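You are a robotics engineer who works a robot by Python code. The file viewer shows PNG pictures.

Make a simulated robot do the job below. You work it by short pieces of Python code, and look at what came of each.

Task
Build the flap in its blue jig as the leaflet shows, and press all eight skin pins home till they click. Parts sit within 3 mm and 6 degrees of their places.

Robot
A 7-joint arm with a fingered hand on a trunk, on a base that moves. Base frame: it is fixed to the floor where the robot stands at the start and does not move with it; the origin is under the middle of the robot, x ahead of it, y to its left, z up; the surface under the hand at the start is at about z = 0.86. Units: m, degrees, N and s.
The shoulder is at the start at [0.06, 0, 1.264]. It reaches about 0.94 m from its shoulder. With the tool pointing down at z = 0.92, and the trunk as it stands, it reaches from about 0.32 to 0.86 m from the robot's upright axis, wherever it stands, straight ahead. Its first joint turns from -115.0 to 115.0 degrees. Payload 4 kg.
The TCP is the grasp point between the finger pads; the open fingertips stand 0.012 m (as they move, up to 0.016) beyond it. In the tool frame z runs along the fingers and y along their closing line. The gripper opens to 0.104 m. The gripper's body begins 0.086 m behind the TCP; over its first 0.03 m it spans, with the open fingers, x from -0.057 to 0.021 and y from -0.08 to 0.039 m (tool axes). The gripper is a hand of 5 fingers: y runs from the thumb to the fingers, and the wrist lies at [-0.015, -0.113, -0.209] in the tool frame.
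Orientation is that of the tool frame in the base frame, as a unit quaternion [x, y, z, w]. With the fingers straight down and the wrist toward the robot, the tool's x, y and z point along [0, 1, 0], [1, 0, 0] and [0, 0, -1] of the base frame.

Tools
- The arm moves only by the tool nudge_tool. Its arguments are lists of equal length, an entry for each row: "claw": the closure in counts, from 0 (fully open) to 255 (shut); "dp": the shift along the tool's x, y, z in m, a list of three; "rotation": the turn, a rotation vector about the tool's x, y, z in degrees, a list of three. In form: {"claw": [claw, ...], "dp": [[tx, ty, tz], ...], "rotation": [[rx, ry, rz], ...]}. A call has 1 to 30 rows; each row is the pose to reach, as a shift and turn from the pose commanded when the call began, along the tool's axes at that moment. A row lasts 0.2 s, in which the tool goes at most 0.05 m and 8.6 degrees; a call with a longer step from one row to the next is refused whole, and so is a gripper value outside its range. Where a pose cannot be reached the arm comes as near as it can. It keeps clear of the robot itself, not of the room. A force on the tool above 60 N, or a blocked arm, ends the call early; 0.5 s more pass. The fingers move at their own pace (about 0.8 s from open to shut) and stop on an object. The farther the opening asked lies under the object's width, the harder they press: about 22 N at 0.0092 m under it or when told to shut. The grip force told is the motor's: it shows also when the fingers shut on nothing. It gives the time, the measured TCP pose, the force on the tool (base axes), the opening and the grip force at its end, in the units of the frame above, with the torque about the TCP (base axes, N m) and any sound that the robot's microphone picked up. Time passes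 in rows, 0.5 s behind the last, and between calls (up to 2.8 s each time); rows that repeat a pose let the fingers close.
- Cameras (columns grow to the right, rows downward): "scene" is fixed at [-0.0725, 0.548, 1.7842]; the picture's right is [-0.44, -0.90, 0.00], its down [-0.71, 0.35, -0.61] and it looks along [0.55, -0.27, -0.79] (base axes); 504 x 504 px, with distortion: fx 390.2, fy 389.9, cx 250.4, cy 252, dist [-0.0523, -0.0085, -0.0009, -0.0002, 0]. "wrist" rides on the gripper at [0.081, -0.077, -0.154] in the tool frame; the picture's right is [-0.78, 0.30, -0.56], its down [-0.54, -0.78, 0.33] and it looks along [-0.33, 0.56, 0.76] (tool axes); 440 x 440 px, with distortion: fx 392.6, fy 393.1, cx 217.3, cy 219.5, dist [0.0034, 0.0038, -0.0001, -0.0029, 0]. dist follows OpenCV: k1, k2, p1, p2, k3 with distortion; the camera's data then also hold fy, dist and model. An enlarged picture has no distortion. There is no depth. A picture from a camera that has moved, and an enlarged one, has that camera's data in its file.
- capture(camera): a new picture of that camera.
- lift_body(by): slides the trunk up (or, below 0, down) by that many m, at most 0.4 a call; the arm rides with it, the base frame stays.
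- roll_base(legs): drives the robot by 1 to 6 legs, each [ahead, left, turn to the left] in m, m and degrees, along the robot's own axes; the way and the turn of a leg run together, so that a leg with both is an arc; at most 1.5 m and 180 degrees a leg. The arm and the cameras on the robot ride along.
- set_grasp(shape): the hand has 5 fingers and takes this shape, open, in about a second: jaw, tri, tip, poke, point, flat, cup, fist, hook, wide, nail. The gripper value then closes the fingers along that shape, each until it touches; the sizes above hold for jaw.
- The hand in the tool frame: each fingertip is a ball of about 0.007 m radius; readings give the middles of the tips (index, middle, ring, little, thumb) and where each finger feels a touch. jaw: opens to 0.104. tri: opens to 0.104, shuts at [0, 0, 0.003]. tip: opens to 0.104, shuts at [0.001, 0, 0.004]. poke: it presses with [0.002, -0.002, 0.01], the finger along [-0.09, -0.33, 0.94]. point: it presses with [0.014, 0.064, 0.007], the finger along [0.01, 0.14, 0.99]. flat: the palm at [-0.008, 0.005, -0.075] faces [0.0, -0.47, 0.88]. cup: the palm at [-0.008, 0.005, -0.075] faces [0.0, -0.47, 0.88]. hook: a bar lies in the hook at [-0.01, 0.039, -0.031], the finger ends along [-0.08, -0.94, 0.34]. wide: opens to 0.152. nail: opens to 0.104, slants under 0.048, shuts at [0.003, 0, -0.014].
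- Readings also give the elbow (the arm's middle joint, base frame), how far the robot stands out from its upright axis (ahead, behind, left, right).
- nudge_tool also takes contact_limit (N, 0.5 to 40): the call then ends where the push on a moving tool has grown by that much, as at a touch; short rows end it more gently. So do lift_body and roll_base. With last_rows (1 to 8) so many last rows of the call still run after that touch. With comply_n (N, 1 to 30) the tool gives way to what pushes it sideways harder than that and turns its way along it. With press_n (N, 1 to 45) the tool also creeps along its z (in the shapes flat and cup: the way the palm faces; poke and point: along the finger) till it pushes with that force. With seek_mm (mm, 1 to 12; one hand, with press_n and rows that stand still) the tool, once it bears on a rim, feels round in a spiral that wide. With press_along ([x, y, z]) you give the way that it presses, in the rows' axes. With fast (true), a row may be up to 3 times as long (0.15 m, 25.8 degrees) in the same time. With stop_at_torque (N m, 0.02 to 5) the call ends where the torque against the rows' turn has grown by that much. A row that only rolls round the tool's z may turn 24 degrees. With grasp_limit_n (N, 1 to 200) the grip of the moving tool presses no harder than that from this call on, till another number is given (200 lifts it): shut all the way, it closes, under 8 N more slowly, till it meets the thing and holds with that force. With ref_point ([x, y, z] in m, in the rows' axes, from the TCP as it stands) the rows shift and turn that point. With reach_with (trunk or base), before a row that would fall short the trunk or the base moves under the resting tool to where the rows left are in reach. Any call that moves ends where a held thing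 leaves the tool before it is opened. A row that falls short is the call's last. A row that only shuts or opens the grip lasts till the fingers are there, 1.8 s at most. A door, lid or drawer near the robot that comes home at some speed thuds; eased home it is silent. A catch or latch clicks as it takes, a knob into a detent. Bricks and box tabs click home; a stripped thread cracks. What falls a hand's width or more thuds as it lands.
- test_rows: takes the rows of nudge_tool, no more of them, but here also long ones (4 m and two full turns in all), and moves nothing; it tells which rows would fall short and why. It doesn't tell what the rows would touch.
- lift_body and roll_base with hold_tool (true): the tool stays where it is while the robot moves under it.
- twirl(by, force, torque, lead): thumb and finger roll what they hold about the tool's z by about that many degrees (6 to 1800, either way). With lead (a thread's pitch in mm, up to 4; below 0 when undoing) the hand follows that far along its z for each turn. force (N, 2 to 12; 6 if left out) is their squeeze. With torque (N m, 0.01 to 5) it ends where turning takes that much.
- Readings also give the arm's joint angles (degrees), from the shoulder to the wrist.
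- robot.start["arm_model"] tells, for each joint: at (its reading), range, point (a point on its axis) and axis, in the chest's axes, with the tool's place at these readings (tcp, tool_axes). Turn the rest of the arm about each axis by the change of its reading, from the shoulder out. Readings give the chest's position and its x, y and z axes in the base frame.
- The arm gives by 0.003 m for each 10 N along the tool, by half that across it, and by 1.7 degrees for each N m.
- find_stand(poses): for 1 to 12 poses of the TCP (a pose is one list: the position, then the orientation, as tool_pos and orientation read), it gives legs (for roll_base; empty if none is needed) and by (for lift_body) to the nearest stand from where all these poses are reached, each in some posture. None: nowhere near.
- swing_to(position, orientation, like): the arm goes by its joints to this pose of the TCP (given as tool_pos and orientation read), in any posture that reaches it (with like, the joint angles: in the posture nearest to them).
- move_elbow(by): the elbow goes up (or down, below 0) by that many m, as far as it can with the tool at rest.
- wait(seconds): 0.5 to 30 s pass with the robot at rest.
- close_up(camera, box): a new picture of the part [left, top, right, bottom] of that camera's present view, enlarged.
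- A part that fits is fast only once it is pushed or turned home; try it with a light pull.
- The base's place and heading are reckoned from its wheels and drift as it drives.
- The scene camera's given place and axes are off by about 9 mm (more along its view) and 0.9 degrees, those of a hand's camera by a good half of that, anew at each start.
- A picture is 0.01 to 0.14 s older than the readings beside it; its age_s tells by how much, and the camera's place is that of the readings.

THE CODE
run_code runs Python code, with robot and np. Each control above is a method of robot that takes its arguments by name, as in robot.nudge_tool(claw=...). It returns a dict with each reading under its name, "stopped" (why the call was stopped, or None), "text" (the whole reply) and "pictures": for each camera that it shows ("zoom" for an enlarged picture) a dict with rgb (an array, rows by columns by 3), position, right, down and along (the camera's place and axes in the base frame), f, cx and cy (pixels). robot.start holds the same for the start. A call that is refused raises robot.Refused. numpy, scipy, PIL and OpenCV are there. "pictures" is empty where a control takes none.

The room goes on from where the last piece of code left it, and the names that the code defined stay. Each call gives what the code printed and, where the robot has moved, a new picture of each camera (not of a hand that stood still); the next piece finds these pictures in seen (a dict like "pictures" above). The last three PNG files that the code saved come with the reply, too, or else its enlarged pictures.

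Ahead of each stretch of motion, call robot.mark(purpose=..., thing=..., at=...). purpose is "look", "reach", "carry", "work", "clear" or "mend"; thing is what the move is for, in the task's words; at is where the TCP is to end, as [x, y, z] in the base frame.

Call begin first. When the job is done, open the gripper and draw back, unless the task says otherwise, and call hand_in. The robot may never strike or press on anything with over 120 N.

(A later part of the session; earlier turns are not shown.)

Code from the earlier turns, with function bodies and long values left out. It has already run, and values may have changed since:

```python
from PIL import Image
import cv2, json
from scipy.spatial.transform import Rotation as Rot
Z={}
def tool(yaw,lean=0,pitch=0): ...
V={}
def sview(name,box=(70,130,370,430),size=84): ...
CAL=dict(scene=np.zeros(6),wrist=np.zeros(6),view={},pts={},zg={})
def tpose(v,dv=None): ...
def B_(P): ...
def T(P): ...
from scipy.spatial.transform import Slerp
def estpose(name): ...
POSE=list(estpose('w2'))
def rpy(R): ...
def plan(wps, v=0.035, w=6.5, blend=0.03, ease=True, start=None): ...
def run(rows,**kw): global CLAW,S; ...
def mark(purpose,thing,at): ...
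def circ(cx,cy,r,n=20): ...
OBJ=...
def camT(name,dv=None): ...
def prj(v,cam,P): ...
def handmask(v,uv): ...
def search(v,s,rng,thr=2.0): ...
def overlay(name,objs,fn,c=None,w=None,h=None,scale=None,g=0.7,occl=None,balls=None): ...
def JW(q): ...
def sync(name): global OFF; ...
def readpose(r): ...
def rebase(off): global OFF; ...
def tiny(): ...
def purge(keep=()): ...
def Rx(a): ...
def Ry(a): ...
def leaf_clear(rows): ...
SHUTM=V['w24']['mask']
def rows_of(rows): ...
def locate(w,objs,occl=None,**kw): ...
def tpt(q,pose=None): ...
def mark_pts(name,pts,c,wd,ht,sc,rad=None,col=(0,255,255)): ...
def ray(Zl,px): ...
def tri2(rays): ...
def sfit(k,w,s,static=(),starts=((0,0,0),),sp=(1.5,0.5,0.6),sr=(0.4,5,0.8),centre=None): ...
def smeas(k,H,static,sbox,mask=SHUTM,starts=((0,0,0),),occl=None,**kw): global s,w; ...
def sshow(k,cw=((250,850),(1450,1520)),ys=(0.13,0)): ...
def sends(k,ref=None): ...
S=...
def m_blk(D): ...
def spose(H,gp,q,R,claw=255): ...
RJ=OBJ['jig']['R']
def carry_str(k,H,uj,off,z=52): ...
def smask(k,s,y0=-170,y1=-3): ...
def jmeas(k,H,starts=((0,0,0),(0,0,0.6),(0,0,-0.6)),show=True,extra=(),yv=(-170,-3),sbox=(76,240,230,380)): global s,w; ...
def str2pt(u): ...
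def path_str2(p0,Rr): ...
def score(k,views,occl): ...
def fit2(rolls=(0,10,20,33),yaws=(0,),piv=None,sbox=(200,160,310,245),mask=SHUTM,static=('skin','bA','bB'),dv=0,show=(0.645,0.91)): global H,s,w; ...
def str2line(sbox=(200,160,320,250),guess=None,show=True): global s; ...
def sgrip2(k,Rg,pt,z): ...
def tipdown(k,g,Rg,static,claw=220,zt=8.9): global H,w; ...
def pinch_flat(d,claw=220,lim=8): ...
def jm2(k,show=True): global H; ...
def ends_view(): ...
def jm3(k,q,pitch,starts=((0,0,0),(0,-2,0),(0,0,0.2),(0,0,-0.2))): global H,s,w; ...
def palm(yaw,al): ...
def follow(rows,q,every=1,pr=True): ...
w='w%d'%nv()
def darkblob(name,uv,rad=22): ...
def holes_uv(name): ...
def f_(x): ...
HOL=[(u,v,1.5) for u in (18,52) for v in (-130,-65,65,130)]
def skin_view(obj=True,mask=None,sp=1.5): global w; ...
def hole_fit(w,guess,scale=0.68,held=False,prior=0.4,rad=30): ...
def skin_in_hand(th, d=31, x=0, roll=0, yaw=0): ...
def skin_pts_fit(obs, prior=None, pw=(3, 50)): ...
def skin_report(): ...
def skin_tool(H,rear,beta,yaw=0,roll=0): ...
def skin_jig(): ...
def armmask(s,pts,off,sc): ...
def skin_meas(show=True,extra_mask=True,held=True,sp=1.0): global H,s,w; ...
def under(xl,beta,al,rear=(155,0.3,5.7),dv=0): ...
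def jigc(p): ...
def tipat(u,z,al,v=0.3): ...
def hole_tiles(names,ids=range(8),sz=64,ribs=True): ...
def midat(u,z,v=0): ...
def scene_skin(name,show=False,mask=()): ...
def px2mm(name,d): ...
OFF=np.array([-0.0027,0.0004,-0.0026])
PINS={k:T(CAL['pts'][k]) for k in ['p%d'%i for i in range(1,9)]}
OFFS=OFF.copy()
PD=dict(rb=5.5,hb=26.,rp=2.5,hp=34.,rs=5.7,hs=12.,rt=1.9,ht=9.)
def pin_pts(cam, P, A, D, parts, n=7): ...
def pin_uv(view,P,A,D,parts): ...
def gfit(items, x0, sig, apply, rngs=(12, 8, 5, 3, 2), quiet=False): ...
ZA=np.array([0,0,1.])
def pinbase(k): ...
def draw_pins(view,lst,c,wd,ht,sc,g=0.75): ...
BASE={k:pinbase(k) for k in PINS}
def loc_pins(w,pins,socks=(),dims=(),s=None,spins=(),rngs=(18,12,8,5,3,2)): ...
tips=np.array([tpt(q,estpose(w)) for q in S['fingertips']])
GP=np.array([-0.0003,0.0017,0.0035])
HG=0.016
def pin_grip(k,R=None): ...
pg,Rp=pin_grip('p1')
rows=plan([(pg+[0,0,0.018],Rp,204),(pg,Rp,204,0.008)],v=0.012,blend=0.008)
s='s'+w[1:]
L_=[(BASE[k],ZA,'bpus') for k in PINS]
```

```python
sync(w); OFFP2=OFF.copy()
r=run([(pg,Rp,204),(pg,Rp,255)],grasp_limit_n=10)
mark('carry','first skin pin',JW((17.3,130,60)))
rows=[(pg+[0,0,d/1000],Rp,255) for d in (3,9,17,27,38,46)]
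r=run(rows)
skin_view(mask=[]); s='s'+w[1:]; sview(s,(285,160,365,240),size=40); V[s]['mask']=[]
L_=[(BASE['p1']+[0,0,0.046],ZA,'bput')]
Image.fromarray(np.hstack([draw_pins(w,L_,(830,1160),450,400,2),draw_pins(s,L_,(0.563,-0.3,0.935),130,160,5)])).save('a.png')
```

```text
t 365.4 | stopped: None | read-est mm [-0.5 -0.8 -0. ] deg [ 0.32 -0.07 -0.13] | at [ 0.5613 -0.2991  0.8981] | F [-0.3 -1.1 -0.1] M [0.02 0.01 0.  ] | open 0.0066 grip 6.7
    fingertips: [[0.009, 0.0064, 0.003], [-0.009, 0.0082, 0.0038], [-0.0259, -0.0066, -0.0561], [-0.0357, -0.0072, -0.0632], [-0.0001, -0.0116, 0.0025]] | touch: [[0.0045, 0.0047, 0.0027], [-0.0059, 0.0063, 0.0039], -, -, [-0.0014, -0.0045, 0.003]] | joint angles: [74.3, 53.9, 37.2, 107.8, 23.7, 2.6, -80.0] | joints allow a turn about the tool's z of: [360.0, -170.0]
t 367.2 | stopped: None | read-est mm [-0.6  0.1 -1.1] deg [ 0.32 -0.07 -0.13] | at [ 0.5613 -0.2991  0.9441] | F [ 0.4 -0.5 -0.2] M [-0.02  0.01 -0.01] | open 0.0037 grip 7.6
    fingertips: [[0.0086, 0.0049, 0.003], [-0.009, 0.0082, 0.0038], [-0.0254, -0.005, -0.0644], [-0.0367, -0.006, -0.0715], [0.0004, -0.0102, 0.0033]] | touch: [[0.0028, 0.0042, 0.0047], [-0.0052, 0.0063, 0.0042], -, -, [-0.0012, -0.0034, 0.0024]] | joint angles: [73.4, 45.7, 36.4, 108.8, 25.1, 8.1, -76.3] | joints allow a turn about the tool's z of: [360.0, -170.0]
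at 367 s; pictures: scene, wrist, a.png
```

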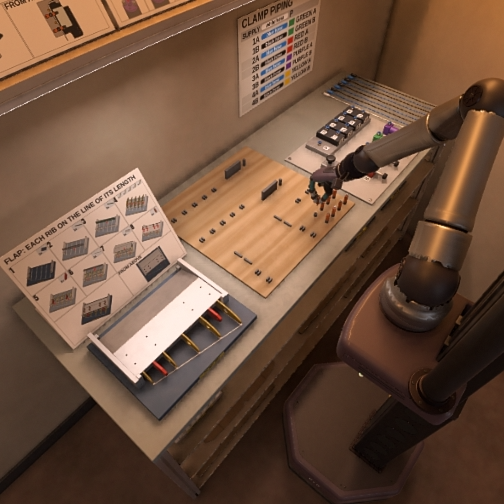

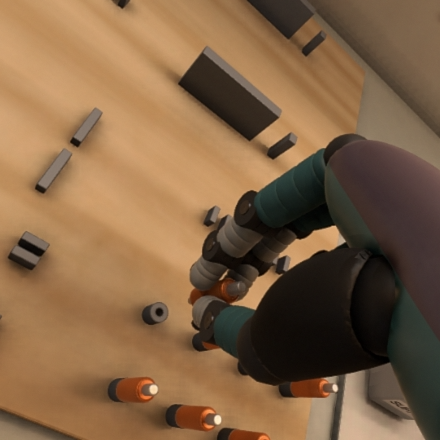

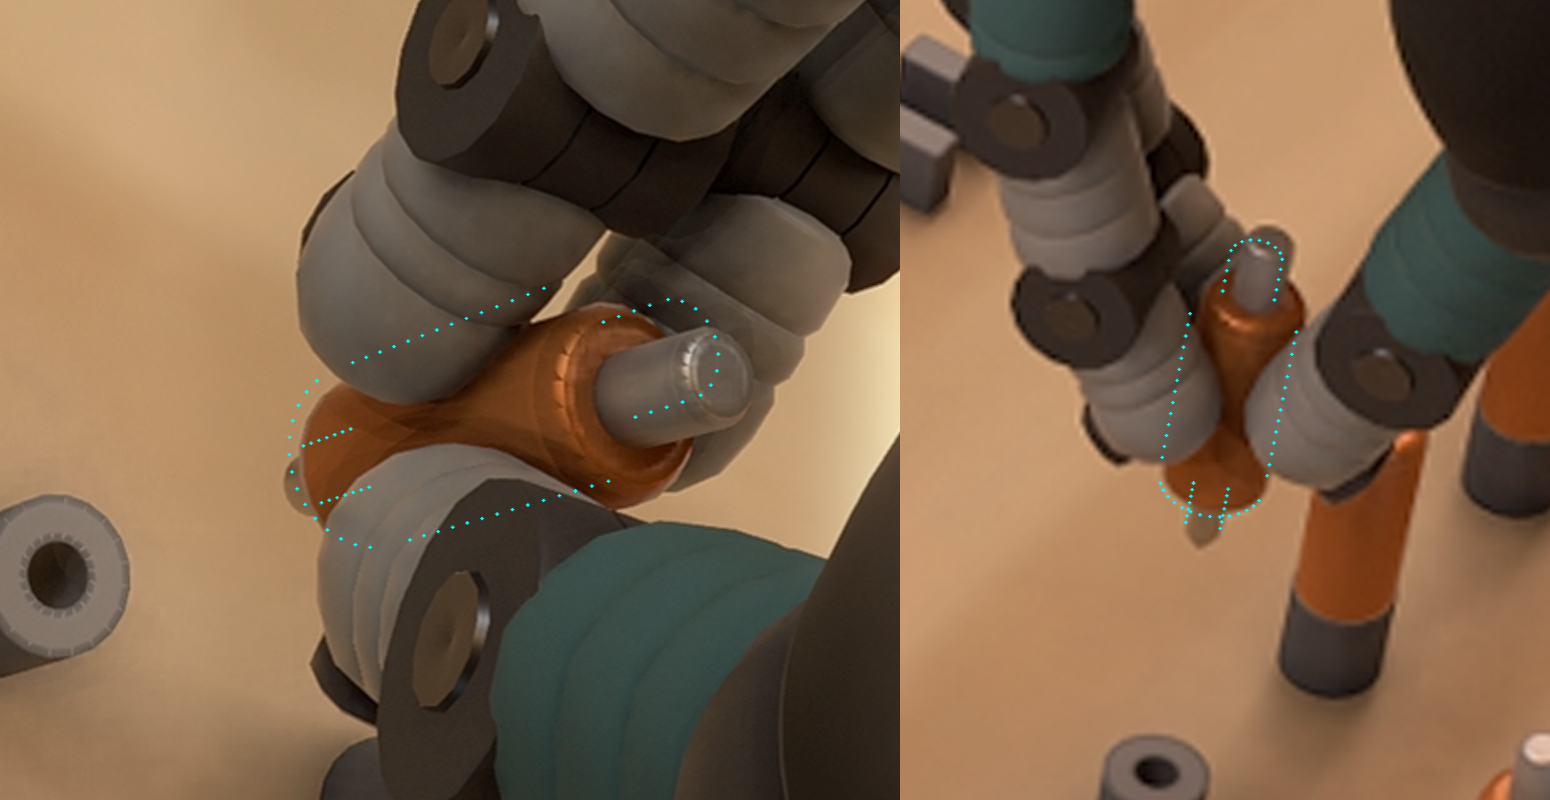

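```python
def capsules(view):
    St=V[view]['S']; F_=np.array(St['fingertips']); pose=POSE; m=lambda q:np.array(q)/1000
    i,md,t=F_[0],F_[1],F_[4]
    C=[(i,i+m((2,7,-15.5)),0.0076),(i+m((2,7,-15.5)),i+m((3,18,-39)),0.0105),(md,md+m((0,17,-9)),0.0076),(md+m((0,17,-9)),md+m((1,27,-35)),0.010),(t,t+m((1,-12,-21)),0.0082),(t+m((1,-12,-21)),m((13,-38,-62)),0.0115),(m((13,-38,-62)),m((8,-35,-95)),0.022)]
    return [(tpt(a,pose),tpt(b,pose),r_) for a,b,r_ in C]
def hidden(cam,X,caps):
    h=np.zeros(len(X),bool); d=X-cam[0]; L=np.linalg.norm(d,axis=1); d=d/L[:,None]
    for a,b,r_ in caps:
        for t in np.linspace(0,1,7):
            c=a+(b-a)*t-cam[0]; al=d@c; h|=(np.sum(c*c)-al**2<r_*r_)&(al<L+0.002)
    return h
PD.update(rt=1.9,ht=10.5,hc=3.0)
def held_pts(cam,P,A,D):
    c=cam[0]-P; cz=c@A; c=c-A*cz; L=np.linalg.norm(c); e1=c/L; e2=np.cross(A,e1); X,Tn=pin_pts(cam,P,A,D,'bpu'); X=list(X); Tn=list(Tn)
    for a in np.radians(np.r_[np.linspace(95,135,5),np.linspace(225,265,5)]): X.append(P+A*(D['hb']-1.6)/1000+(D['rb']-0.05)/1000*(np.cos(a)*e1+np.sin(a)*e2)); Tn.append(-np.sin(a)*e1+np.cos(a)*e2)
    hv=(D['rb']-0.3)*cz/L+0.7     # the stem is hidden by the body down to here
    return np.array(X),np.array(Tn)
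def held_sm(view,P,A,keep=None):
    cam=camT(view); X,Tn=held_pts(cam,P,A,PD)
    if keep is None: return ~hidden(cam,X,capsules(view))
    X,Tn=X[keep],Tn[keep]; uv=prj(V[view],cam,X)[0]; d=prj(V[view],cam,X+1e-4*Tn)[0]-uv; d/=np.linalg.norm(d,axis=1)[:,None]
    return dict(uv=uv,d=d,n=np.c_[-d[:,1],d[:,0]])
def fit_held(views,P,A,sp=(1.2,1.2,0.8),sa=3,rngs=(14,10,6,4,3,2),quiet=False):
    # turn about the grip point
    G=P+A*HG; st={}
    def apply(x): st['A']=Rot.from_rotvec([x[3],x[4],0]).as_matrix()@A; st['P']=G+x[:3]-st['A']*HG
    keep={v:held_sm(v,P,A) for v in views}
    x,sd=gfit(lambda:[(v,held_sm(v,st['P'],st['A'],keep[v])) for v in views],np.zeros(5),np.r_[np.array(sp)/1000,np.radians([sa,sa])],apply,rngs,quiet); apply(x)
    sc=[]
    for v in views:
        sm=held_sm(v,st['P'],st['A'],keep[v]); off,wt=search(V[v],sm,2,1.2); sc.append(((abs(off)<1)*(wt>0)).mean())
    return st['P'],st['A'],np.array(sc),sd
def show_held(P,A,extra=(),fn='a.png',views=None):
    ims=[]
    for v,(wd,ht,sc) in zip(views or (w,s),((400,360,2),(125,144,5))):
        im=overlay(v,[],None,P+A*0.008,wd,ht,sc,g=0.7); off=Z['last']['off']; cam=camT(v)
        for p in held_sm(v,P,A,held_sm(v,P,A))['uv']*sc+off: cv2.circle(im,tuple(np.round(p*16).astype(int).tolist()),20,(0,255,255),-1,cv2.LINE_AA,4)
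        for X,col in [(np.array([P-A*PD['ht']/1000]),(0,255,0))]+[(e,(255,0,255)) for e in extra]:
            for p in prj(V[v],cam,X)[0]*sc+off: cv2.circle(im,tuple(np.round(p*16).astype(int).tolist()),24,col,-1,cv2.LINE_AA,4)
        ims.append(im)
    Image.fromarray(np.hstack(ims)).save(fn)
V[w]['mask']=SHUTM; loc_pins(w,['p5','p6','p7','p4'],socks=['p1'],rngs=(14,8,5,3,2)); sync(w); V[w]['mask']=[]
P0=tpt([-0.0013,0.001,0.0035+HG]); best=None
for a in [(0,0),(3,0),(-3,0),(0,3),(0,-3)]:
    A0=Rx(a[0])@Ry(a[1])@ZA; P_,A_2,sc,sd=fit_held([w,s],tpt([-0.0013,0.001,0.0035])-A0*HG,A0,quiet=True); print(a,sc.round(2),(POSE[1].T@(P_+A_2*HG-POSE[0])*1000).round(2),np.degrees(POSE[1].T@A_2)[:2].round(1))
    if best is None or sc.sum()>best[0]: best=(sc.sum(),P_,A_2)
PP,PA=best[1:]; show_held(PP,PA)
```

```text
gfit inliers 295/306 med 0.19
tool vs plan [ 0.57  0.35 -0.76] [ 0.17 -0.19 -0.2 ] sd [0.09 0.09 0.26] {}
(0, 0) [0.9  0.72] [-1.61  1.09  2.82] [-2.1 -0.8]
(3, 0) [0.9  0.92] [-1.92  1.24  2.75] [-3.6  0.2]
(-3, 0) [1.   0.56] [-0.93  0.91  3.12] [ 1.3 -2.4]
(0, 3) [0.89 0.97] [-1.86  1.15  2.76] [-3.3  0.2]
(0, -3) [1.   0.56] [-1.29  0.92  3.23] [-0.1 -2.7]
at 367 s; pictures: a.png
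```

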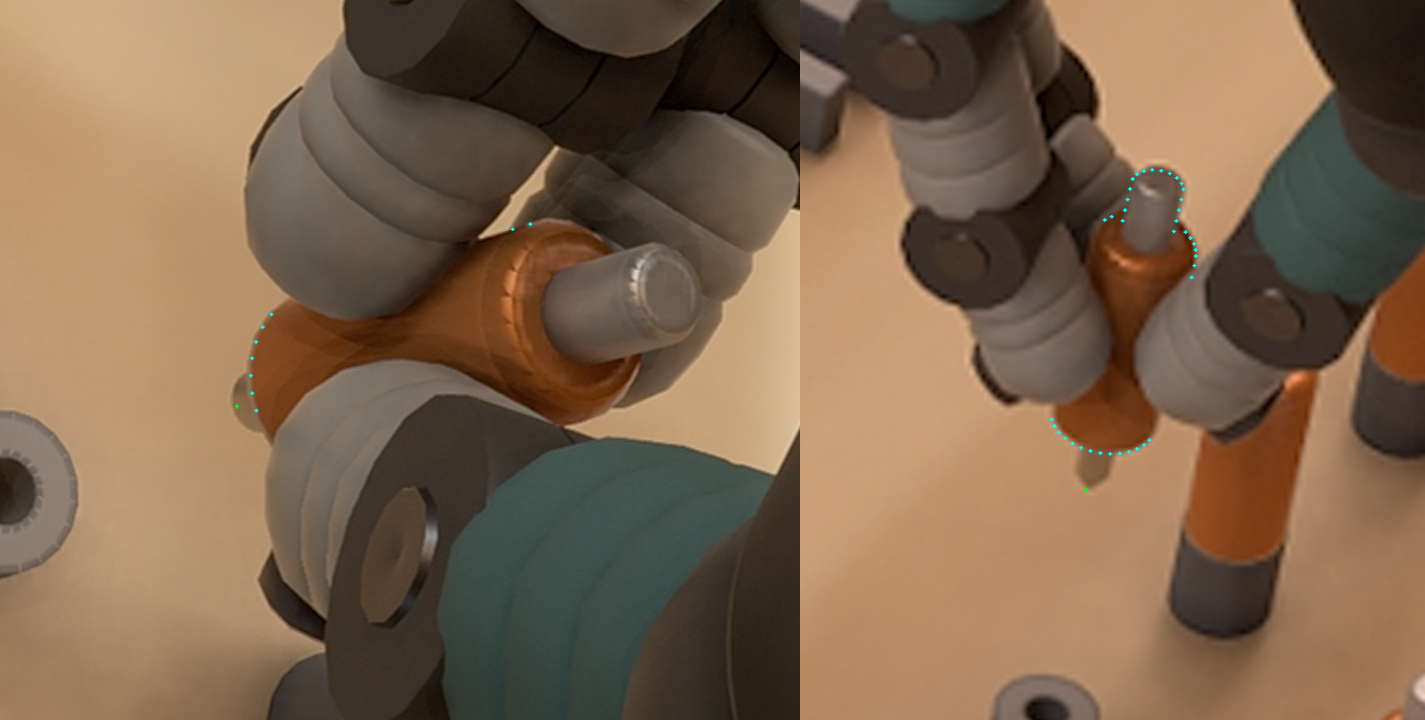

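```python
def capsules(view):
    St=V[view]['S']; F_=np.array(St['fingertips']); pose=POSE; m=lambda q:np.array(q)/1000
    i,md,t=F_[0],F_[1],F_[4]
    C=[(i,i+m((2,7,-15.5)),0.0074),(i+m((2,7,-15.5)),i+m((3,18,-39)),0.0095),(md,md+m((0,17,-9)),0.0074),(md+m((0,17,-9)),md+m((1,27,-35)),0.0095),(t,t+m((1,-12,-21)),0.0078)]
    if V[view]['cam']!='wrist': C+=[(t+m((1,-12,-21)),m((13,-38,-62)),0.0115)]
    return [(tpt(a,pose),tpt(b,pose),r_) for a,b,r_ in C]
def held_pts(cam,P,A,D):
    c=cam[0]-P; cz=c@A; c=c-A*cz; L=np.linalg.norm(c); e1=c/L; e2=np.cross(A,e1); X,Tn=pin_pts(cam,P,A,D,'bpu'); X=list(X); Tn=list(Tn)
    def arc(r,h,As):
        for a in np.radians(As): X.append(P+A*h/1000+r/1000*(np.cos(a)*e1+np.sin(a)*e2)); Tn.append(-np.sin(a)*e1+np.cos(a)*e2)
    arc(D['rb']-0.05,D['hb']-D['hf'],np.r_[np.linspace(95,135,5),np.linspace(225,265,5)])
    arc(D['rt'],-D['hk'],np.r_[np.linspace(-75,-45,3),np.linspace(45,75,3)])
    return np.array(X),np.array(Tn)
PD.update(hf=1.6,hk=8.0)
def best_held(views,G=None,A=None,starts=[(0,0),(3,0),(-3,0),(0,3),(0,-3)],**kw):
    best=None; G=tpt([-0.0013,0.001,0.003]) if G is None else G; A=ZA if A is None else A
    for a in starts:
        A0=Rx(a[0])@Ry(a[1])@A; P_,A_2,sc,sd=fit_held(views,G-A0*HG,A0,quiet=True,**kw); print(a,sc.round(2),'grip pt',(POSE[1].T@(P_+A_2*HG-POSE[0])*1000).round(2),'tilt',np.degrees(POSE[1].T@A_2)[:2].round(1),'tip',(POSE[1].T@(P_-A_2*PD['ht']/1000-POSE[0])*1000).round(2))
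        if best is None or sc.sum()>best[0]: best=(sc.sum(),P_,A_2)
    return best[1:]
best_held([w]); PP,PA=best_held([w,s]); show_held(PP,PA)
```

```text
(0, 0) [0.81] grip pt [-1.63  0.99  2.72] tilt [-2.7 -0.4] tip [-0.39  1.17 29.19]
(3, 0) [0.85] grip pt [-1.75  1.07  2.81] tilt [-3.1  0.1] tip [-0.34  1.04 29.27]
(-3, 0) [0.45] grip pt [-0.74  0.79  3.11] tilt [ 1.8 -1.7] tip [-1.57  1.6  29.59]
(0, 3) [0.74] grip pt [-1.66  0.99  2.77] tilt [-2.8 -0.1] tip [-0.36  1.04 29.24]
(0, -3) [0.84] grip pt [-1.61  1.01  2.67] tilt [-2.5 -0.7] tip [-0.43  1.31 29.14]
(0, 0) [0.91 0.94] grip pt [-1.57  0.94  2.38] tilt [-2.8 -0.3] tip [-0.27  1.1  28.85]
(3, 0) [0.89 0.94] grip pt [-1.58  0.93  2.42] tilt [-2.9 -0.1] tip [-0.23  0.98 28.88]
(-3, 0) [0.57 0.65] grip pt [-0.6   0.63  2.72] tilt [ 2.  -2.4] tip [-1.51  1.73 29.18]
(0, 3) [0.91 0.94] grip pt [-1.58  0.94  2.41] tilt [-2.8 -0.3] tip [-0.27  1.06 28.87]
(0, -3) [0.91 0.94] grip pt [-1.55  0.93  2.36] tilt [-2.8 -0.4] tip [-0.26  1.11 28.82]
at 367 s; pictures: a.png
```

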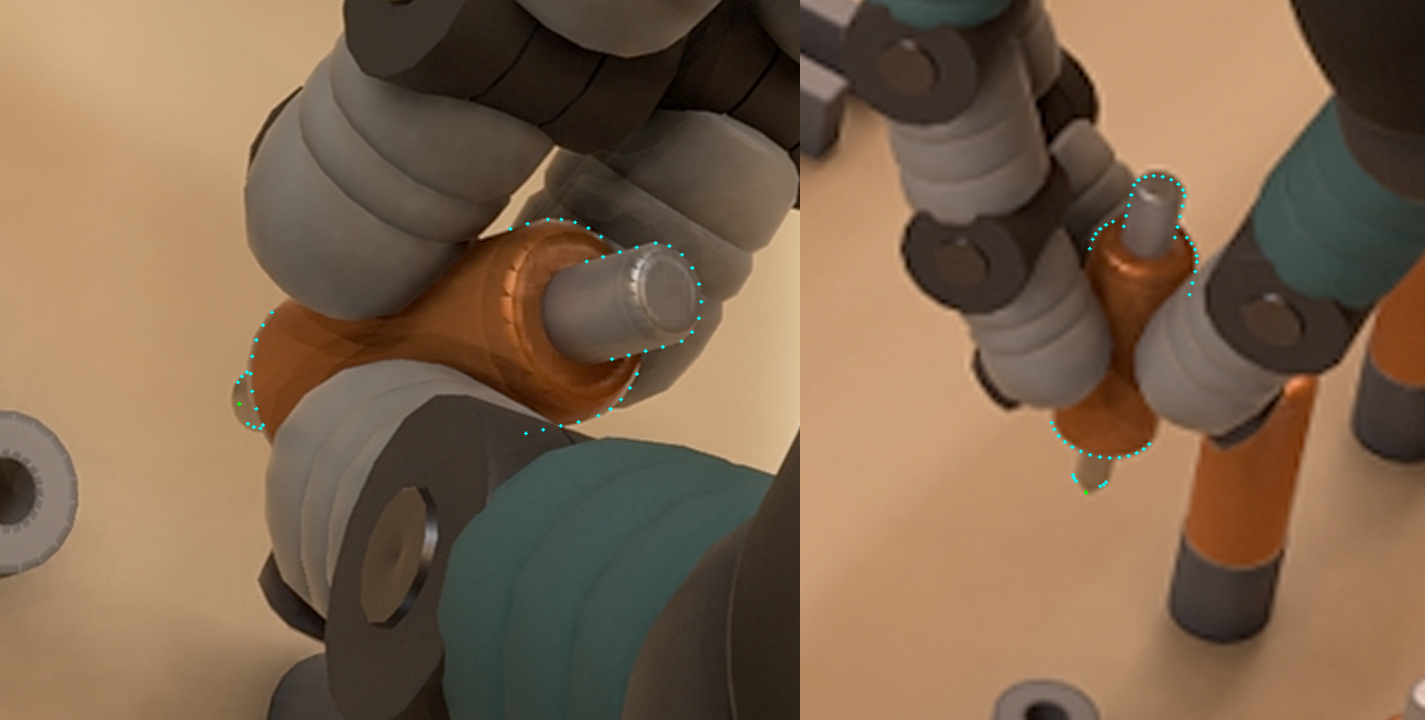

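```python
def set_hp(P,A):
    global HPIN
    HPIN=(POSE[1].T@(P-POSE[0]),POSE[1].T@A)
def holeW(k): o=OBJ['skin']; return o['p']+o['R']@np.array(HOL[k])/1000
def align(a,b):
    c=np.cross(a,b); n=np.linalg.norm(c); return np.eye(3) if n<1e-9 else Rot.from_rotvec(c/n*np.arctan2(n,a@b)).as_matrix()
def pin_tool(k,h,yaw=90,dxy=(0,0)):
    # tool pose that puts the pin upright with its tip h mm above the skin's top at hole k
    R=tool(yaw); R=align(R@HPIN[1],RJ[:,2])@R; tip=HPIN[0]-HPIN[1]*PD['ht']/1000
    return holeW(k)+RJ@np.array([dxy[0],dxy[1],h])/1000-R@tip,R
def carry_pin(k,off,h=7,top=0.99,yaw=90):
    rebase(off); p0=POSE[0].copy(); ph,Rh=pin_tool(k,h,yaw); sl_=Slerp([0,1],Rot.from_matrix(np.array([POSE[1],Rh])))
    d=ph-p0; d[2]=0; d/=np.linalg.norm(d)
    rows=plan([(np.r_[(p0+d*0.05)[:2],top],sl_(0.04).as_matrix(),255,0.03),(np.r_[(ph-d*0.035)[:2],top],sl_(0.98).as_matrix(),255),(ph,Rh,255,0.016)],v=0.044,w=7,blend=0.05)
    tx=robot.test_rows(**rows_of(rows))['text']; print(len(rows),leaf_clear(rows),tx[:30],[round(float(x[0][2]),3) for x in rows])
    assert tx.startswith('every row is in reach') and leaf_clear(rows)>0.02 and len(rows)<=30
    return run(rows)
set_hp(PP,PA); r=carry_pin(3,OFFS*0+np.array([-0.0027,0.0019,-0.0018]),top=0.98)
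```

```text
21 0.174 every row is in reach
fingerti [0.953, 0.97, 0.98, 0.98, 0.98, 0.98, 0.98, 0.98, 0.98, 0.98, 0.98, 0.98, 0.98, 0.98, 0.98, 0.98, 0.98, 0.974, 0.965, 0.957, 0.954]
t 372.6 | stopped: None | read-est mm [-1.2 -1.1  2.8] deg [0.25 0.09 0.21] | at [0.5933 0.4321 0.9537] | F [ 0.1  0.3 -0.5] M [-0.01  0.03  0.01] | open 0.0042 grip 7.3
    fingertips: [[0.0084, 0.0066, 0.0029], [-0.0095, 0.0093, 0.0031], [-0.0244, -0.0041, -0.0641], [-0.0367, -0.006, -0.0715], [-0.0013, -0.01, 0.0018]] | touch: [[0.0027, 0.0037, 0.0039], [-0.0063, 0.0058, 0.0036], -, -, [-0.0026, -0.0036, 0.0032]] | joint angles: [-21.0, 57.3, 28.8, 75.2, 11.8, 28.5, -68.3] | joints allow a turn about the tool's z of: [180.0, -70.0]
at 373 s; pictures: scene, wrist
```

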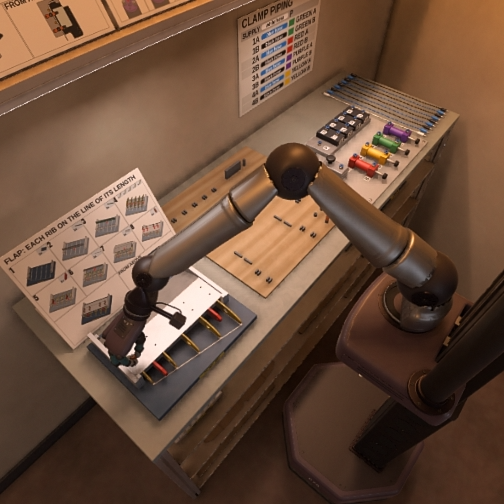

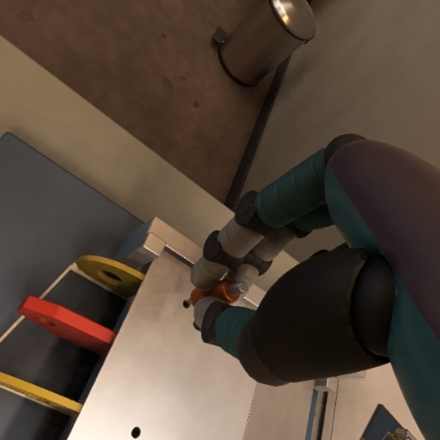

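```python
STJ=['skin','jig','rib1','rib2','rib3','rib4','rib5','h1','h2']
PLACED={}
def ring(k,r=2.25,n=16): return holeW(k)+np.c_[circ(0,0,r,n),np.zeros(n)]@RJ.T/1000
def pin_meas(k,show=True,loc=True,starts=[(0,0),(2,0),(-2,0),(0,2),(0,-2)],fn='a.png'):
    global w,s,PP,PA
    POSE[:]=[readpose(S)[0],POSE[1]] if loc else POSE
    skin_view(mask=SHUTM+[[(700,1100),(1000,1050),(1000,1300),(720,1260)]])
    cam=camT(w)
    for q in PLACED.values():
        uv,d=prj(V[w],cam,np.array([q,q+ZA*0.034]))
        if (d>0.02).all():
            pts=np.vstack([circ(uv[i,0],uv[i,1],V[w]['f']*0.009/d[i]) for i in (0,1)]).astype(np.float32); V[w]['mask']=V[w]['mask']+[[tuple(x) for x in cv2.convexHull(pts)[:,0]]]
    locate(w,STJ,sp=1.3,sr=0.3); sync(w); V[w]['mask']=[]
    s='s'+w[1:]; c=prj(V['sB'],camT('sB'),holeW(k)[None]+[0,0,0.015])[0][0]; 
    P0=tpt(HPIN[0]); A0=POSE[1]@HPIN[1]
    cs=proj_scene(P0); sview(s,(int(cs[0])-20,int(cs[1])-22,int(cs[0])+20,int(cs[1])+18),size=40); V[s]['mask']=[]
    PP,PA=best_held([w,s],P0+A0*HG,A0,starts=starts,sp=(0.8,0.8,0.6),sa=2); set_hp(PP,PA)
    tip=PP-PA*PD['ht']/1000; e=RJ.T@(tip-holeW(k))*1000; print('tip rel hole',e.round(2),'pin tilt',np.degrees(RJ.T@PA)[:2].round(1),'OFF',OFF.round(4)); purge([w,s])
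    if show: show_held(PP,PA,[ring(k)],fn)
    else: tiny()
    return e
SC=robot.capture(camera='scene')['pictures']['scene']
def proj_scene(P):
    q=B_(P)-np.array(SC['position']); z=q@SC['along']; x,y=q@SC['right']/z,q@SC['down']/z; r2=x*x+y*y; k_=1-0.0523*r2-0.0085*r2*r2
    return np.array([SC['cx']+SC['f']*x*k_,SC['cy']+SC['f']*y*k_])
e=pin_meas(3)
overlay(w,STJ,'b.png',(600,1250),1200,1000,0.9)
```

```text
w143/skin 249/274 0.21  w143/jig 161/285 0.76  w143/rib1 102/112 0.27  w143/rib3 33/118 1.00  w143/h1 56/154 0.59
w143 corr [-5.2  0.3 -1.6] [-0.04  0.21 -0.12] sd [0.06 0.07 0.14]
 score 0.77 tool vs plan mm [-3.11 -1.14  0.09] deg [0.26 0.27 0.02]
(0, 0) [0.71 0.89] grip pt [-1.71  0.87  2.02] tilt [-3.2  0.2] tip [-0.23  0.76 28.48]
(2, 0) [0.7  0.89] grip pt [-1.72  0.89  2.03] tilt [-3.2  0.1] tip [-0.26  0.84 28.49]
(-2, 0) [0.72 0.86] grip pt [-1.71  0.86  2.  ] tilt [-3.2  0.3] tip [-0.21  0.72 28.46]
(0, 2) [0.74 0.87] grip pt [-1.72  0.87  2.01] tilt [-3.3  0.2] tip [-0.2   0.76 28.46]
(0, -2) [0.67 0.89] grip pt [-1.7   0.87  2.06] tilt [-3.1  0.2] tip [-0.29  0.8  28.52]
tip rel hole [-4.51 -2.46 10.24] pin tilt [0.8 0.4] OFF [-0.0052  0.0003 -0.0016]
at 373 s; pictures: a.png, b.png
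```

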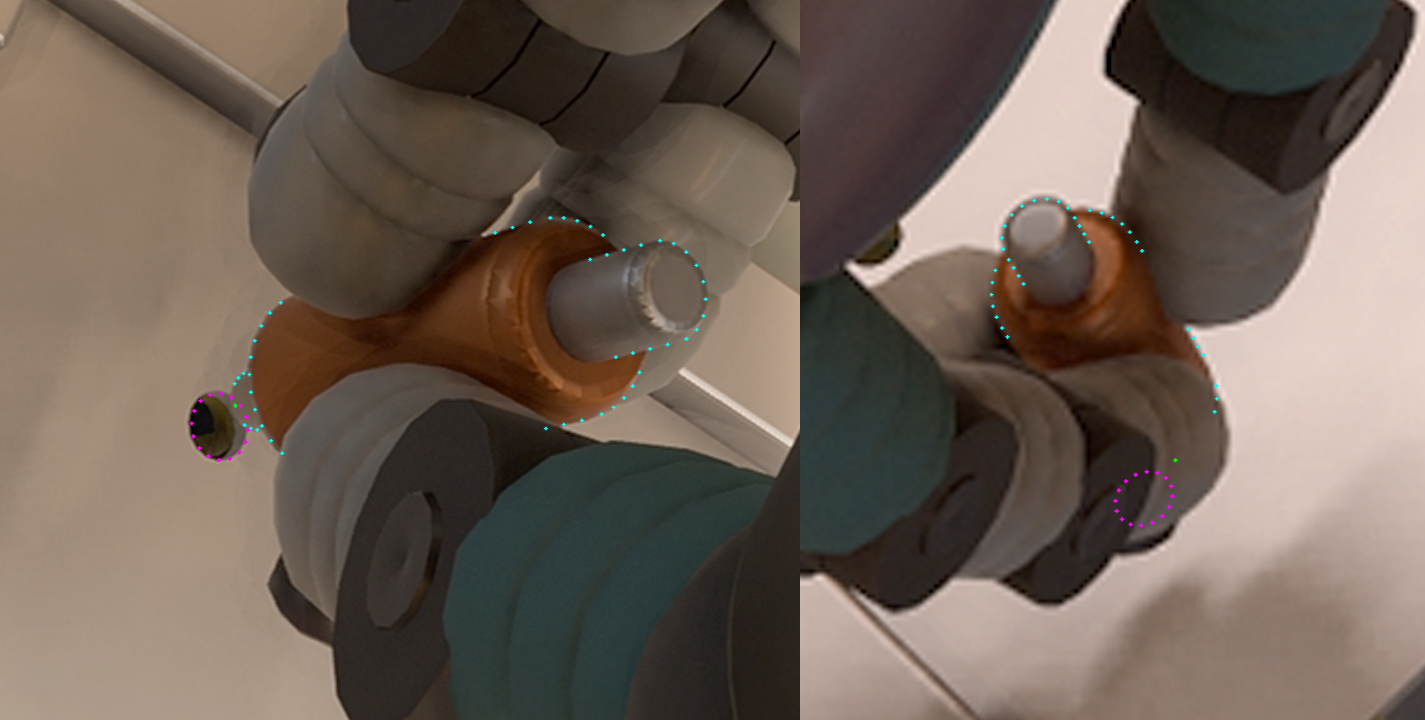

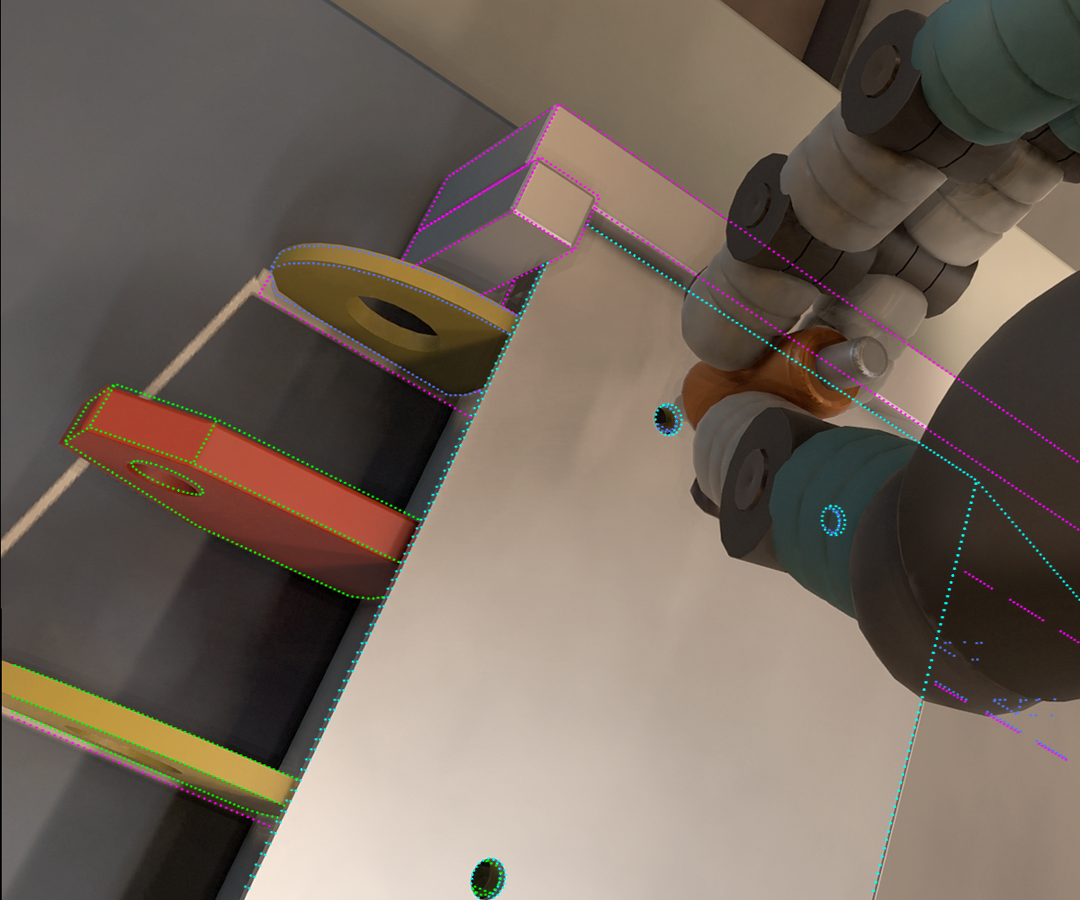

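```python
def hole_resid(k):
    uv=holes_uv(w)[k]; g=V[w]['rgb'].astype(float).mean(2); x,y=np.round(uv).astype(int); P=g[y-30:y+31,x-30:x+31]
    sm_=lambda c:(lambda X:(lambda u,d:dict(uv=u,d=d/np.linalg.norm(d,axis=1)[:,None],n=np.c_[-d[:,1],d[:,0]]/np.linalg.norm(d,axis=1)[:,None]))(prj(V[w],camT(w),X)[0],prj(V[w],camT(w),np.roll(X,-1,0))[0]-prj(V[w],camT(w),np.roll(X,1,0))[0]))(ring(k,2.27,32)+RJ@np.r_[c,0])
    st={}
    def ap(x): st['c']=x
    x,sd=gfit(lambda:[(w,sm_(st['c']))],np.zeros(2),[0.001,0.001],ap,(5,3,2),quiet=True); return x*1000
d=hole_resid(3); print('hole seen at',d.round(2))
pa,Ra=pin_tool(3,2.0,dxy=d)
rows=plan([(pa+[0,0,0.002],Ra,255),(pa,Ra,255,0.002)],v=0.004,blend=0.002); print(len(rows))
r=run(rows); e=pin_meas(3,starts=[(0,0),(1,1),(-1,-1)])
```

```text
hole seen at [-0.17 -0.01]
5
t 373.9 | stopped: None | read-est mm [0.2 0.4 1.1] deg [0.   0.26 0.21] | at [0.593  0.4322 0.9483] | F [-1.1  0.4 -0.3] M [ 0.01 -0.03  0.01] | open 0.0042 grip 7.6
    fingertips: [[0.0084, 0.0066, 0.0029], [-0.0095, 0.0093, 0.0031], [-0.0244, -0.0041, -0.0641], [-0.0367, -0.006, -0.0715], [-0.0013, -0.01, 0.0018]] | touch: [[0.0032, 0.0032, 0.0039], [-0.0062, 0.0062, 0.0034], -, -, [-0.0016, -0.0036, 0.003]] | joint angles: [-21.1, 58.7, 28.9, 74.1, 11.6, 27.9, -68.8] | joints allow a turn about the tool's z of: [170.0, -70.0]
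w144/skin 237/259 0.14  w144/jig 167/298 0.89  w144/rib1 83/92 0.24  w144/rib3 21/126 1.33  w144/h1 84/166 0.42
w144 corr [-5.2  0.6 -1.2] [ 0.22  0.29 -0.15] sd [0.06 0.06 0.12]
 score 0.77 tool vs plan mm [-0.33  0.22 -0.3 ] deg [0.19 0.51 0.04]
(0, 0) [0.84 0.87] grip pt [-1.89  1.02  2.19] tilt [-3.1  0.3] tip [-0.46  0.91 28.65]
(1, 1) [0.86 0.89] grip pt [-1.89  1.03  2.19] tilt [-3.1  0.2] tip [-0.44  0.93 28.65]
(-1, -1) [0.82 0.86] grip pt [-1.89  1.01  2.18] tilt [-3.   0.3] tip [-0.48  0.88 28.64]
tip rel hole [-0.29  0.87  2.64] pin tilt [ 0.4 -0.2] OFF [-0.0052  0.0006 -0.0012]
at 374 s; pictures: scene, wrist, a.png
```

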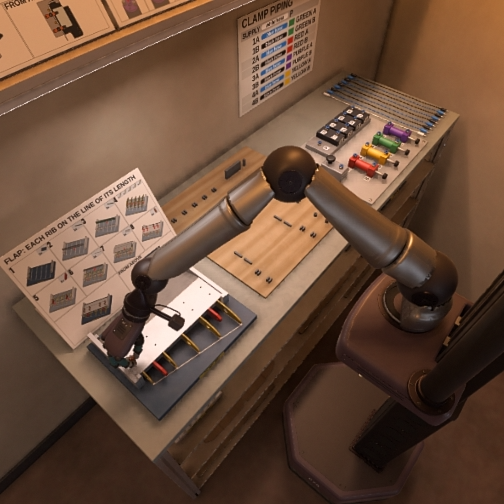

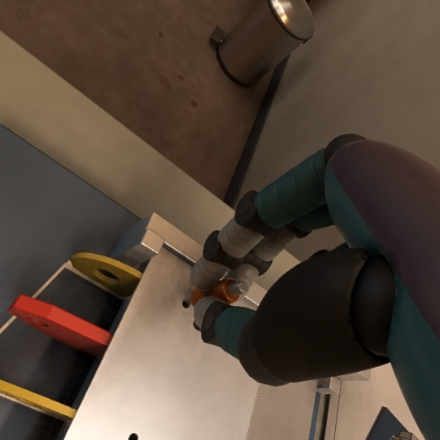

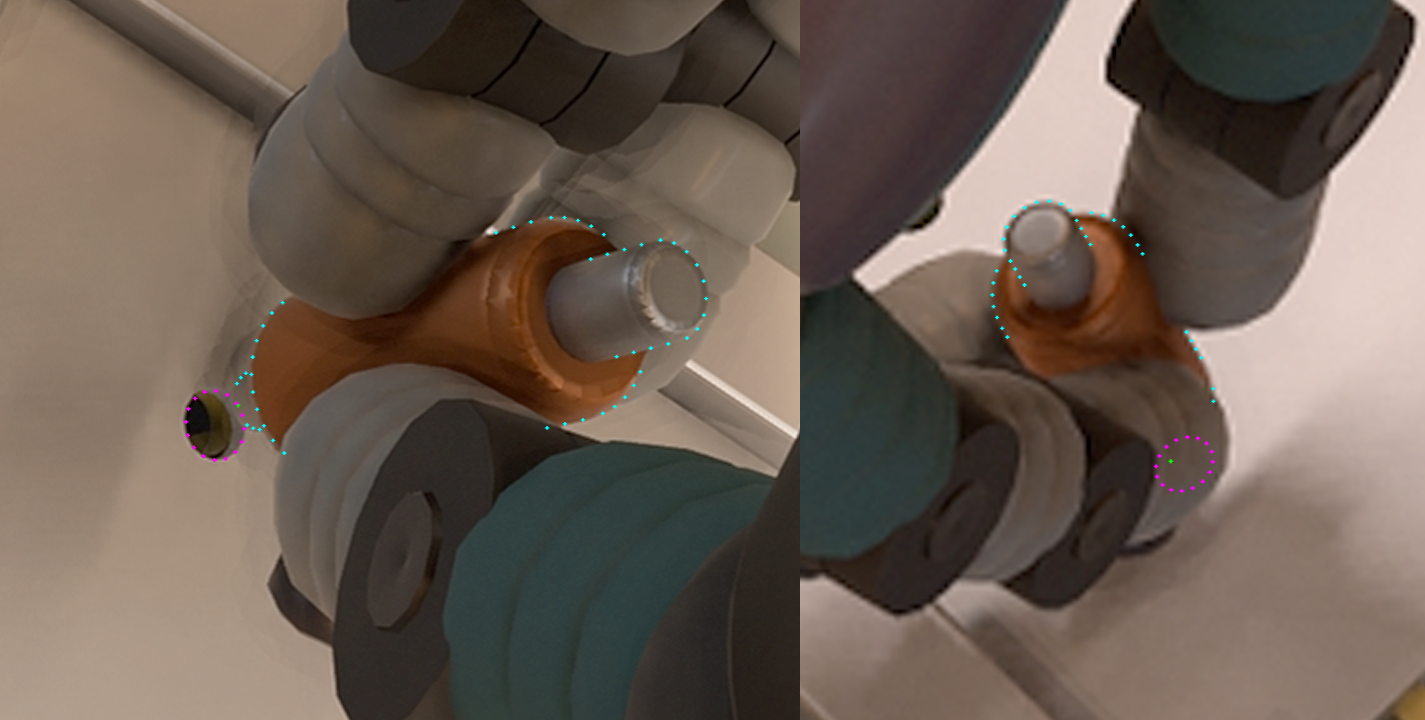

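```python
d=np.array([-0.17,0.1])
rows=[pin_tool(3,h,dxy=d)+(255,) for h in (1.2,-0.5,-2.3,-4.1,-5.9,-7.5,-9,-10.5)]
mark('work','first skin pin',rows[-1][0])
r=run(rows,contact_limit=4); print(r['text'][-300:]); print('tip by readings',RJ.T@(tpt(HPIN[0]-HPIN[1]*PD['ht']/1000,readpose(S))-holeW(3))*1000)
e=pin_meas(3,starts=[(0,0),(2,2),(-2,-2),(2,-2),(-2,2)])
```

```text
t 375.8 | stopped: stopped in row 7: the force on the tool changed by as much as was asked; the commanded pose now lies on the row's line, as far along as the tool got | read-est mm [0. 0. 0.] deg [0. 0. 0.] | at [0.5943 0.4325 0.9417] | F [ 0.5 -0.3 -0.3] M [-0.02 -0.    0.02] | open 0.0038 grip 10.2
    fingertips: [[0.0092, 0.0041, 0.0028], [-0.009, 0.0093, 0.0039], [-0.0244, -0.0041, -0.0641], [-0.0367, -0.006, -0.0715], [-0.0009, -0.0085, 0.0021]] | touch: [[0.0041, 0.0029, 0.0026], [-0.006, 0.0065, 0.005], -, -, [-0.0024, -0.0039, 0.0037]] | joint angles: [-21.3, 59.3, 28.8, 74.4, 11.2, 26.6, -69.1] | joints allow a turn about the tool's z of: [170.0, -70.0] | stopped in row 7: the force on the tool changed by as much as was asked; the commanded pose now lies on the row's line, as far along as the tool got
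.276, 0.511, 0.276]
chest position: [0.0992, 0.0244, 1.1814]
chest axes: [[0.9074, 0.4204, -0.0018], [-0.4204, 0.9074, -0.0018], [0.0009, 0.0024, 1.0]]
stopped in row 7: the force on the tool changed by as much as was asked; the commanded pose now lies on the row's line, as far along as the tool got
tip by readings [ 1.6331  0.3877 -4.7587]
w145/skin 237/254 0.09  w145/jig 154/302 1.15  w145/rib1 84/100 0.30  w145/rib3 81/124 0.86  w145/h1 81/169 0.92
w145 corr [-5.   0.5 -0.9] [ 0.19  0.17 -0.08] sd [0.05 0.05 0.11]
 score 0.78 tool vs plan mm [-0.55  0.23 -0.26] deg [ 0.22  0.13 -0.19]
(0, 0) [0.89 0.84] grip pt [-1.75  1.17  1.94] tilt [-4.3  0.7] tip [ 0.23  0.83 28.36]
(2, 2) [0.77 0.9 ] grip pt [-1.69  1.26  1.92] tilt [-4.7  0.2] tip [ 0.47  1.17 28.33]
(-2, -2) [0.85 0.79] grip pt [-1.75  1.17  1.94] tilt [-4.2  0.7] tip [ 0.19  0.82 28.37]
(2, -2) [0.84 0.89] grip pt [-1.76  1.17  1.97] tilt [-4.1  0.6] tip [ 0.14  0.88 28.4 ]
(-2, 2) [0.83 0.83] grip pt [-1.75  1.15  1.8 ] tilt [-4.7  1. ] tip [ 0.41  0.7  28.21]
tip rel hole [ 0.42  0.67 -4.81] pin tilt [0.6 0.4] OFF [-0.005   0.0005 -0.0009]
at 376 s; pictures: scene, wrist, a.png
```

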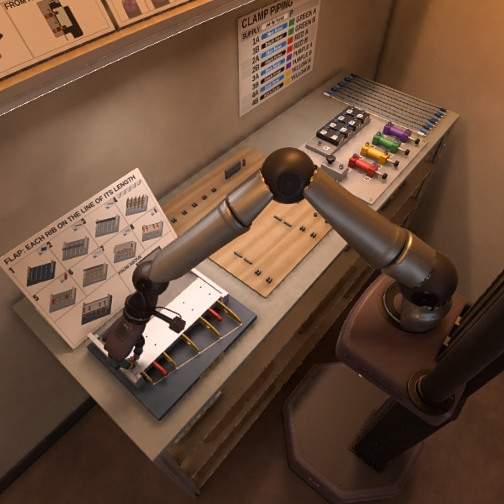

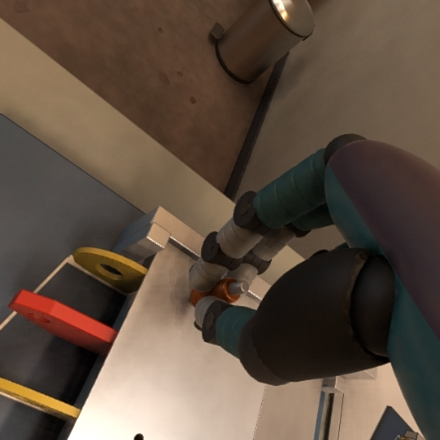

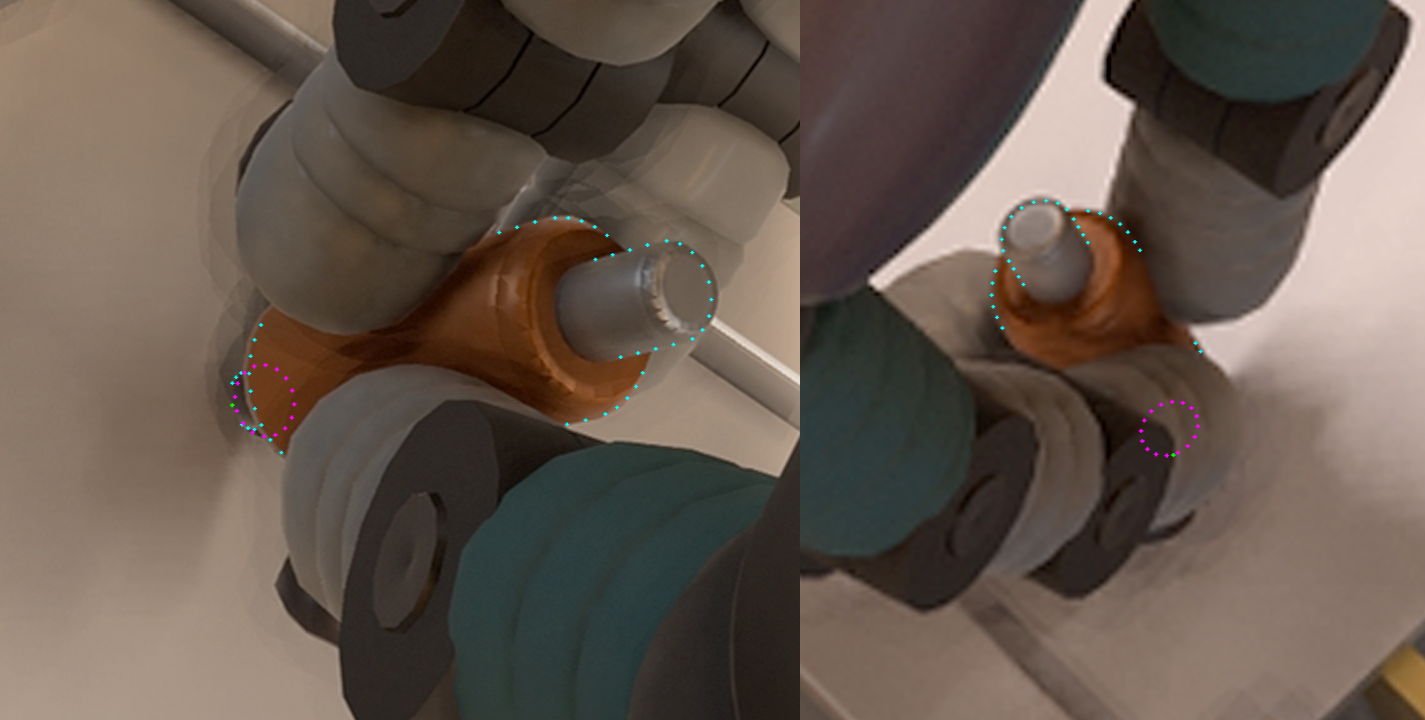

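```python
p0,Rt=POSE[0].copy(),POSE[1].copy(); pa=p0+RJ@np.array([-0.0006,-0.0002,0])
ax=(Rt.T@(-RJ[:,2])).tolist()
r=run([(pa,Rt,255)]*7,press_n=12,press_along=ax,grasp_limit_n=14); print([l for l in r['text'].split('\n') if 'sound' in l or 'click' in l], r.get('sound'))
print('tip by readings',RJ.T@(tpt(HPIN[0]-HPIN[1]*PD['ht']/1000,readpose(S))-holeW(3))*1000)
e=pin_meas(3,starts=[(0,0),(2,2),(-2,-2),(2,-2),(-2,2)])
```

```text
t 377.7 | stopped: None | read-est mm [0. 0. 0.] deg [0. 0. 0.] | at [0.5938 0.4326 0.9349] | F [ 0.7 -0.8  8.1] M [ 0.05 -0.05  0.  ] | open 0.0032 grip 14.1
    mean force: [0.7, 0.04, 7.42] | fingertips: [[0.0092, 0.0041, 0.0028], [-0.0091, 0.009, 0.0029], [-0.0244, -0.0041, -0.0641], [-0.0367, -0.006, -0.0715], [-0.0009, -0.0085, 0.0021]] | touch: [[0.0041, 0.0027, 0.0044], [-0.0049, 0.0066, 0.0059], -, -, [-0.0027, -0.0043, 0.0025]] | joint angles: [-21.2, 60.2, 29.0, 74.3, 11.0, 25.9, -69.6] | joints allow a turn about the tool's z of: [170.0, -70.0] | heard: snap
[] None
tip by readings [  0.7058   0.4597 -11.3364]
w146/skin 87/102 0.10  w146/jig 177/304 0.80  w146/rib1 48/104 1.16  w146/rib3 67/131 1.02  w146/h1 129/174 0.83
w146 corr [-3.9  1.2 -2.1] [ 0.03  0.12 -0.13] sd [0.06 0.07 0.11]
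 score 0.75 tool vs plan mm [ 0.63  0.65 -0.88] deg [ 0.08  0.11 -0.12]
(0, 0) [0.55 0.35] grip pt [-1.69  1.67  1.53] tilt [-4.3 -0.5] tip [ 0.3   1.89 27.96]
(2, 2) [0.52 0.47] grip pt [-1.65  1.51  1.5 ] tilt [-4.4 -1. ] tip [ 0.4   1.99 27.91]
(-2, -2) [0.61 0.31] grip pt [-1.79  1.54  1.58] tilt [-3.6  0.3] tip [-0.14  1.41 28.03]
(2, -2) [0.62 0.74] grip pt [-1.53  1.6   1.96] tilt [-2.6 -1.5] tip [-0.34  2.28 28.42]
(-2, 2) [0.69 0.6 ] grip pt [-2.1   1.84  1.48] tilt [-6.6  2.9] tip [ 0.96  0.5  27.77]
tip rel hole [  1.77   2.55 -12.2 ] pin tilt [-1.2 -1.6] OFF [-0.0039  0.0012 -0.0021]
at 378 s; pictures: scene, wrist, a.png
```

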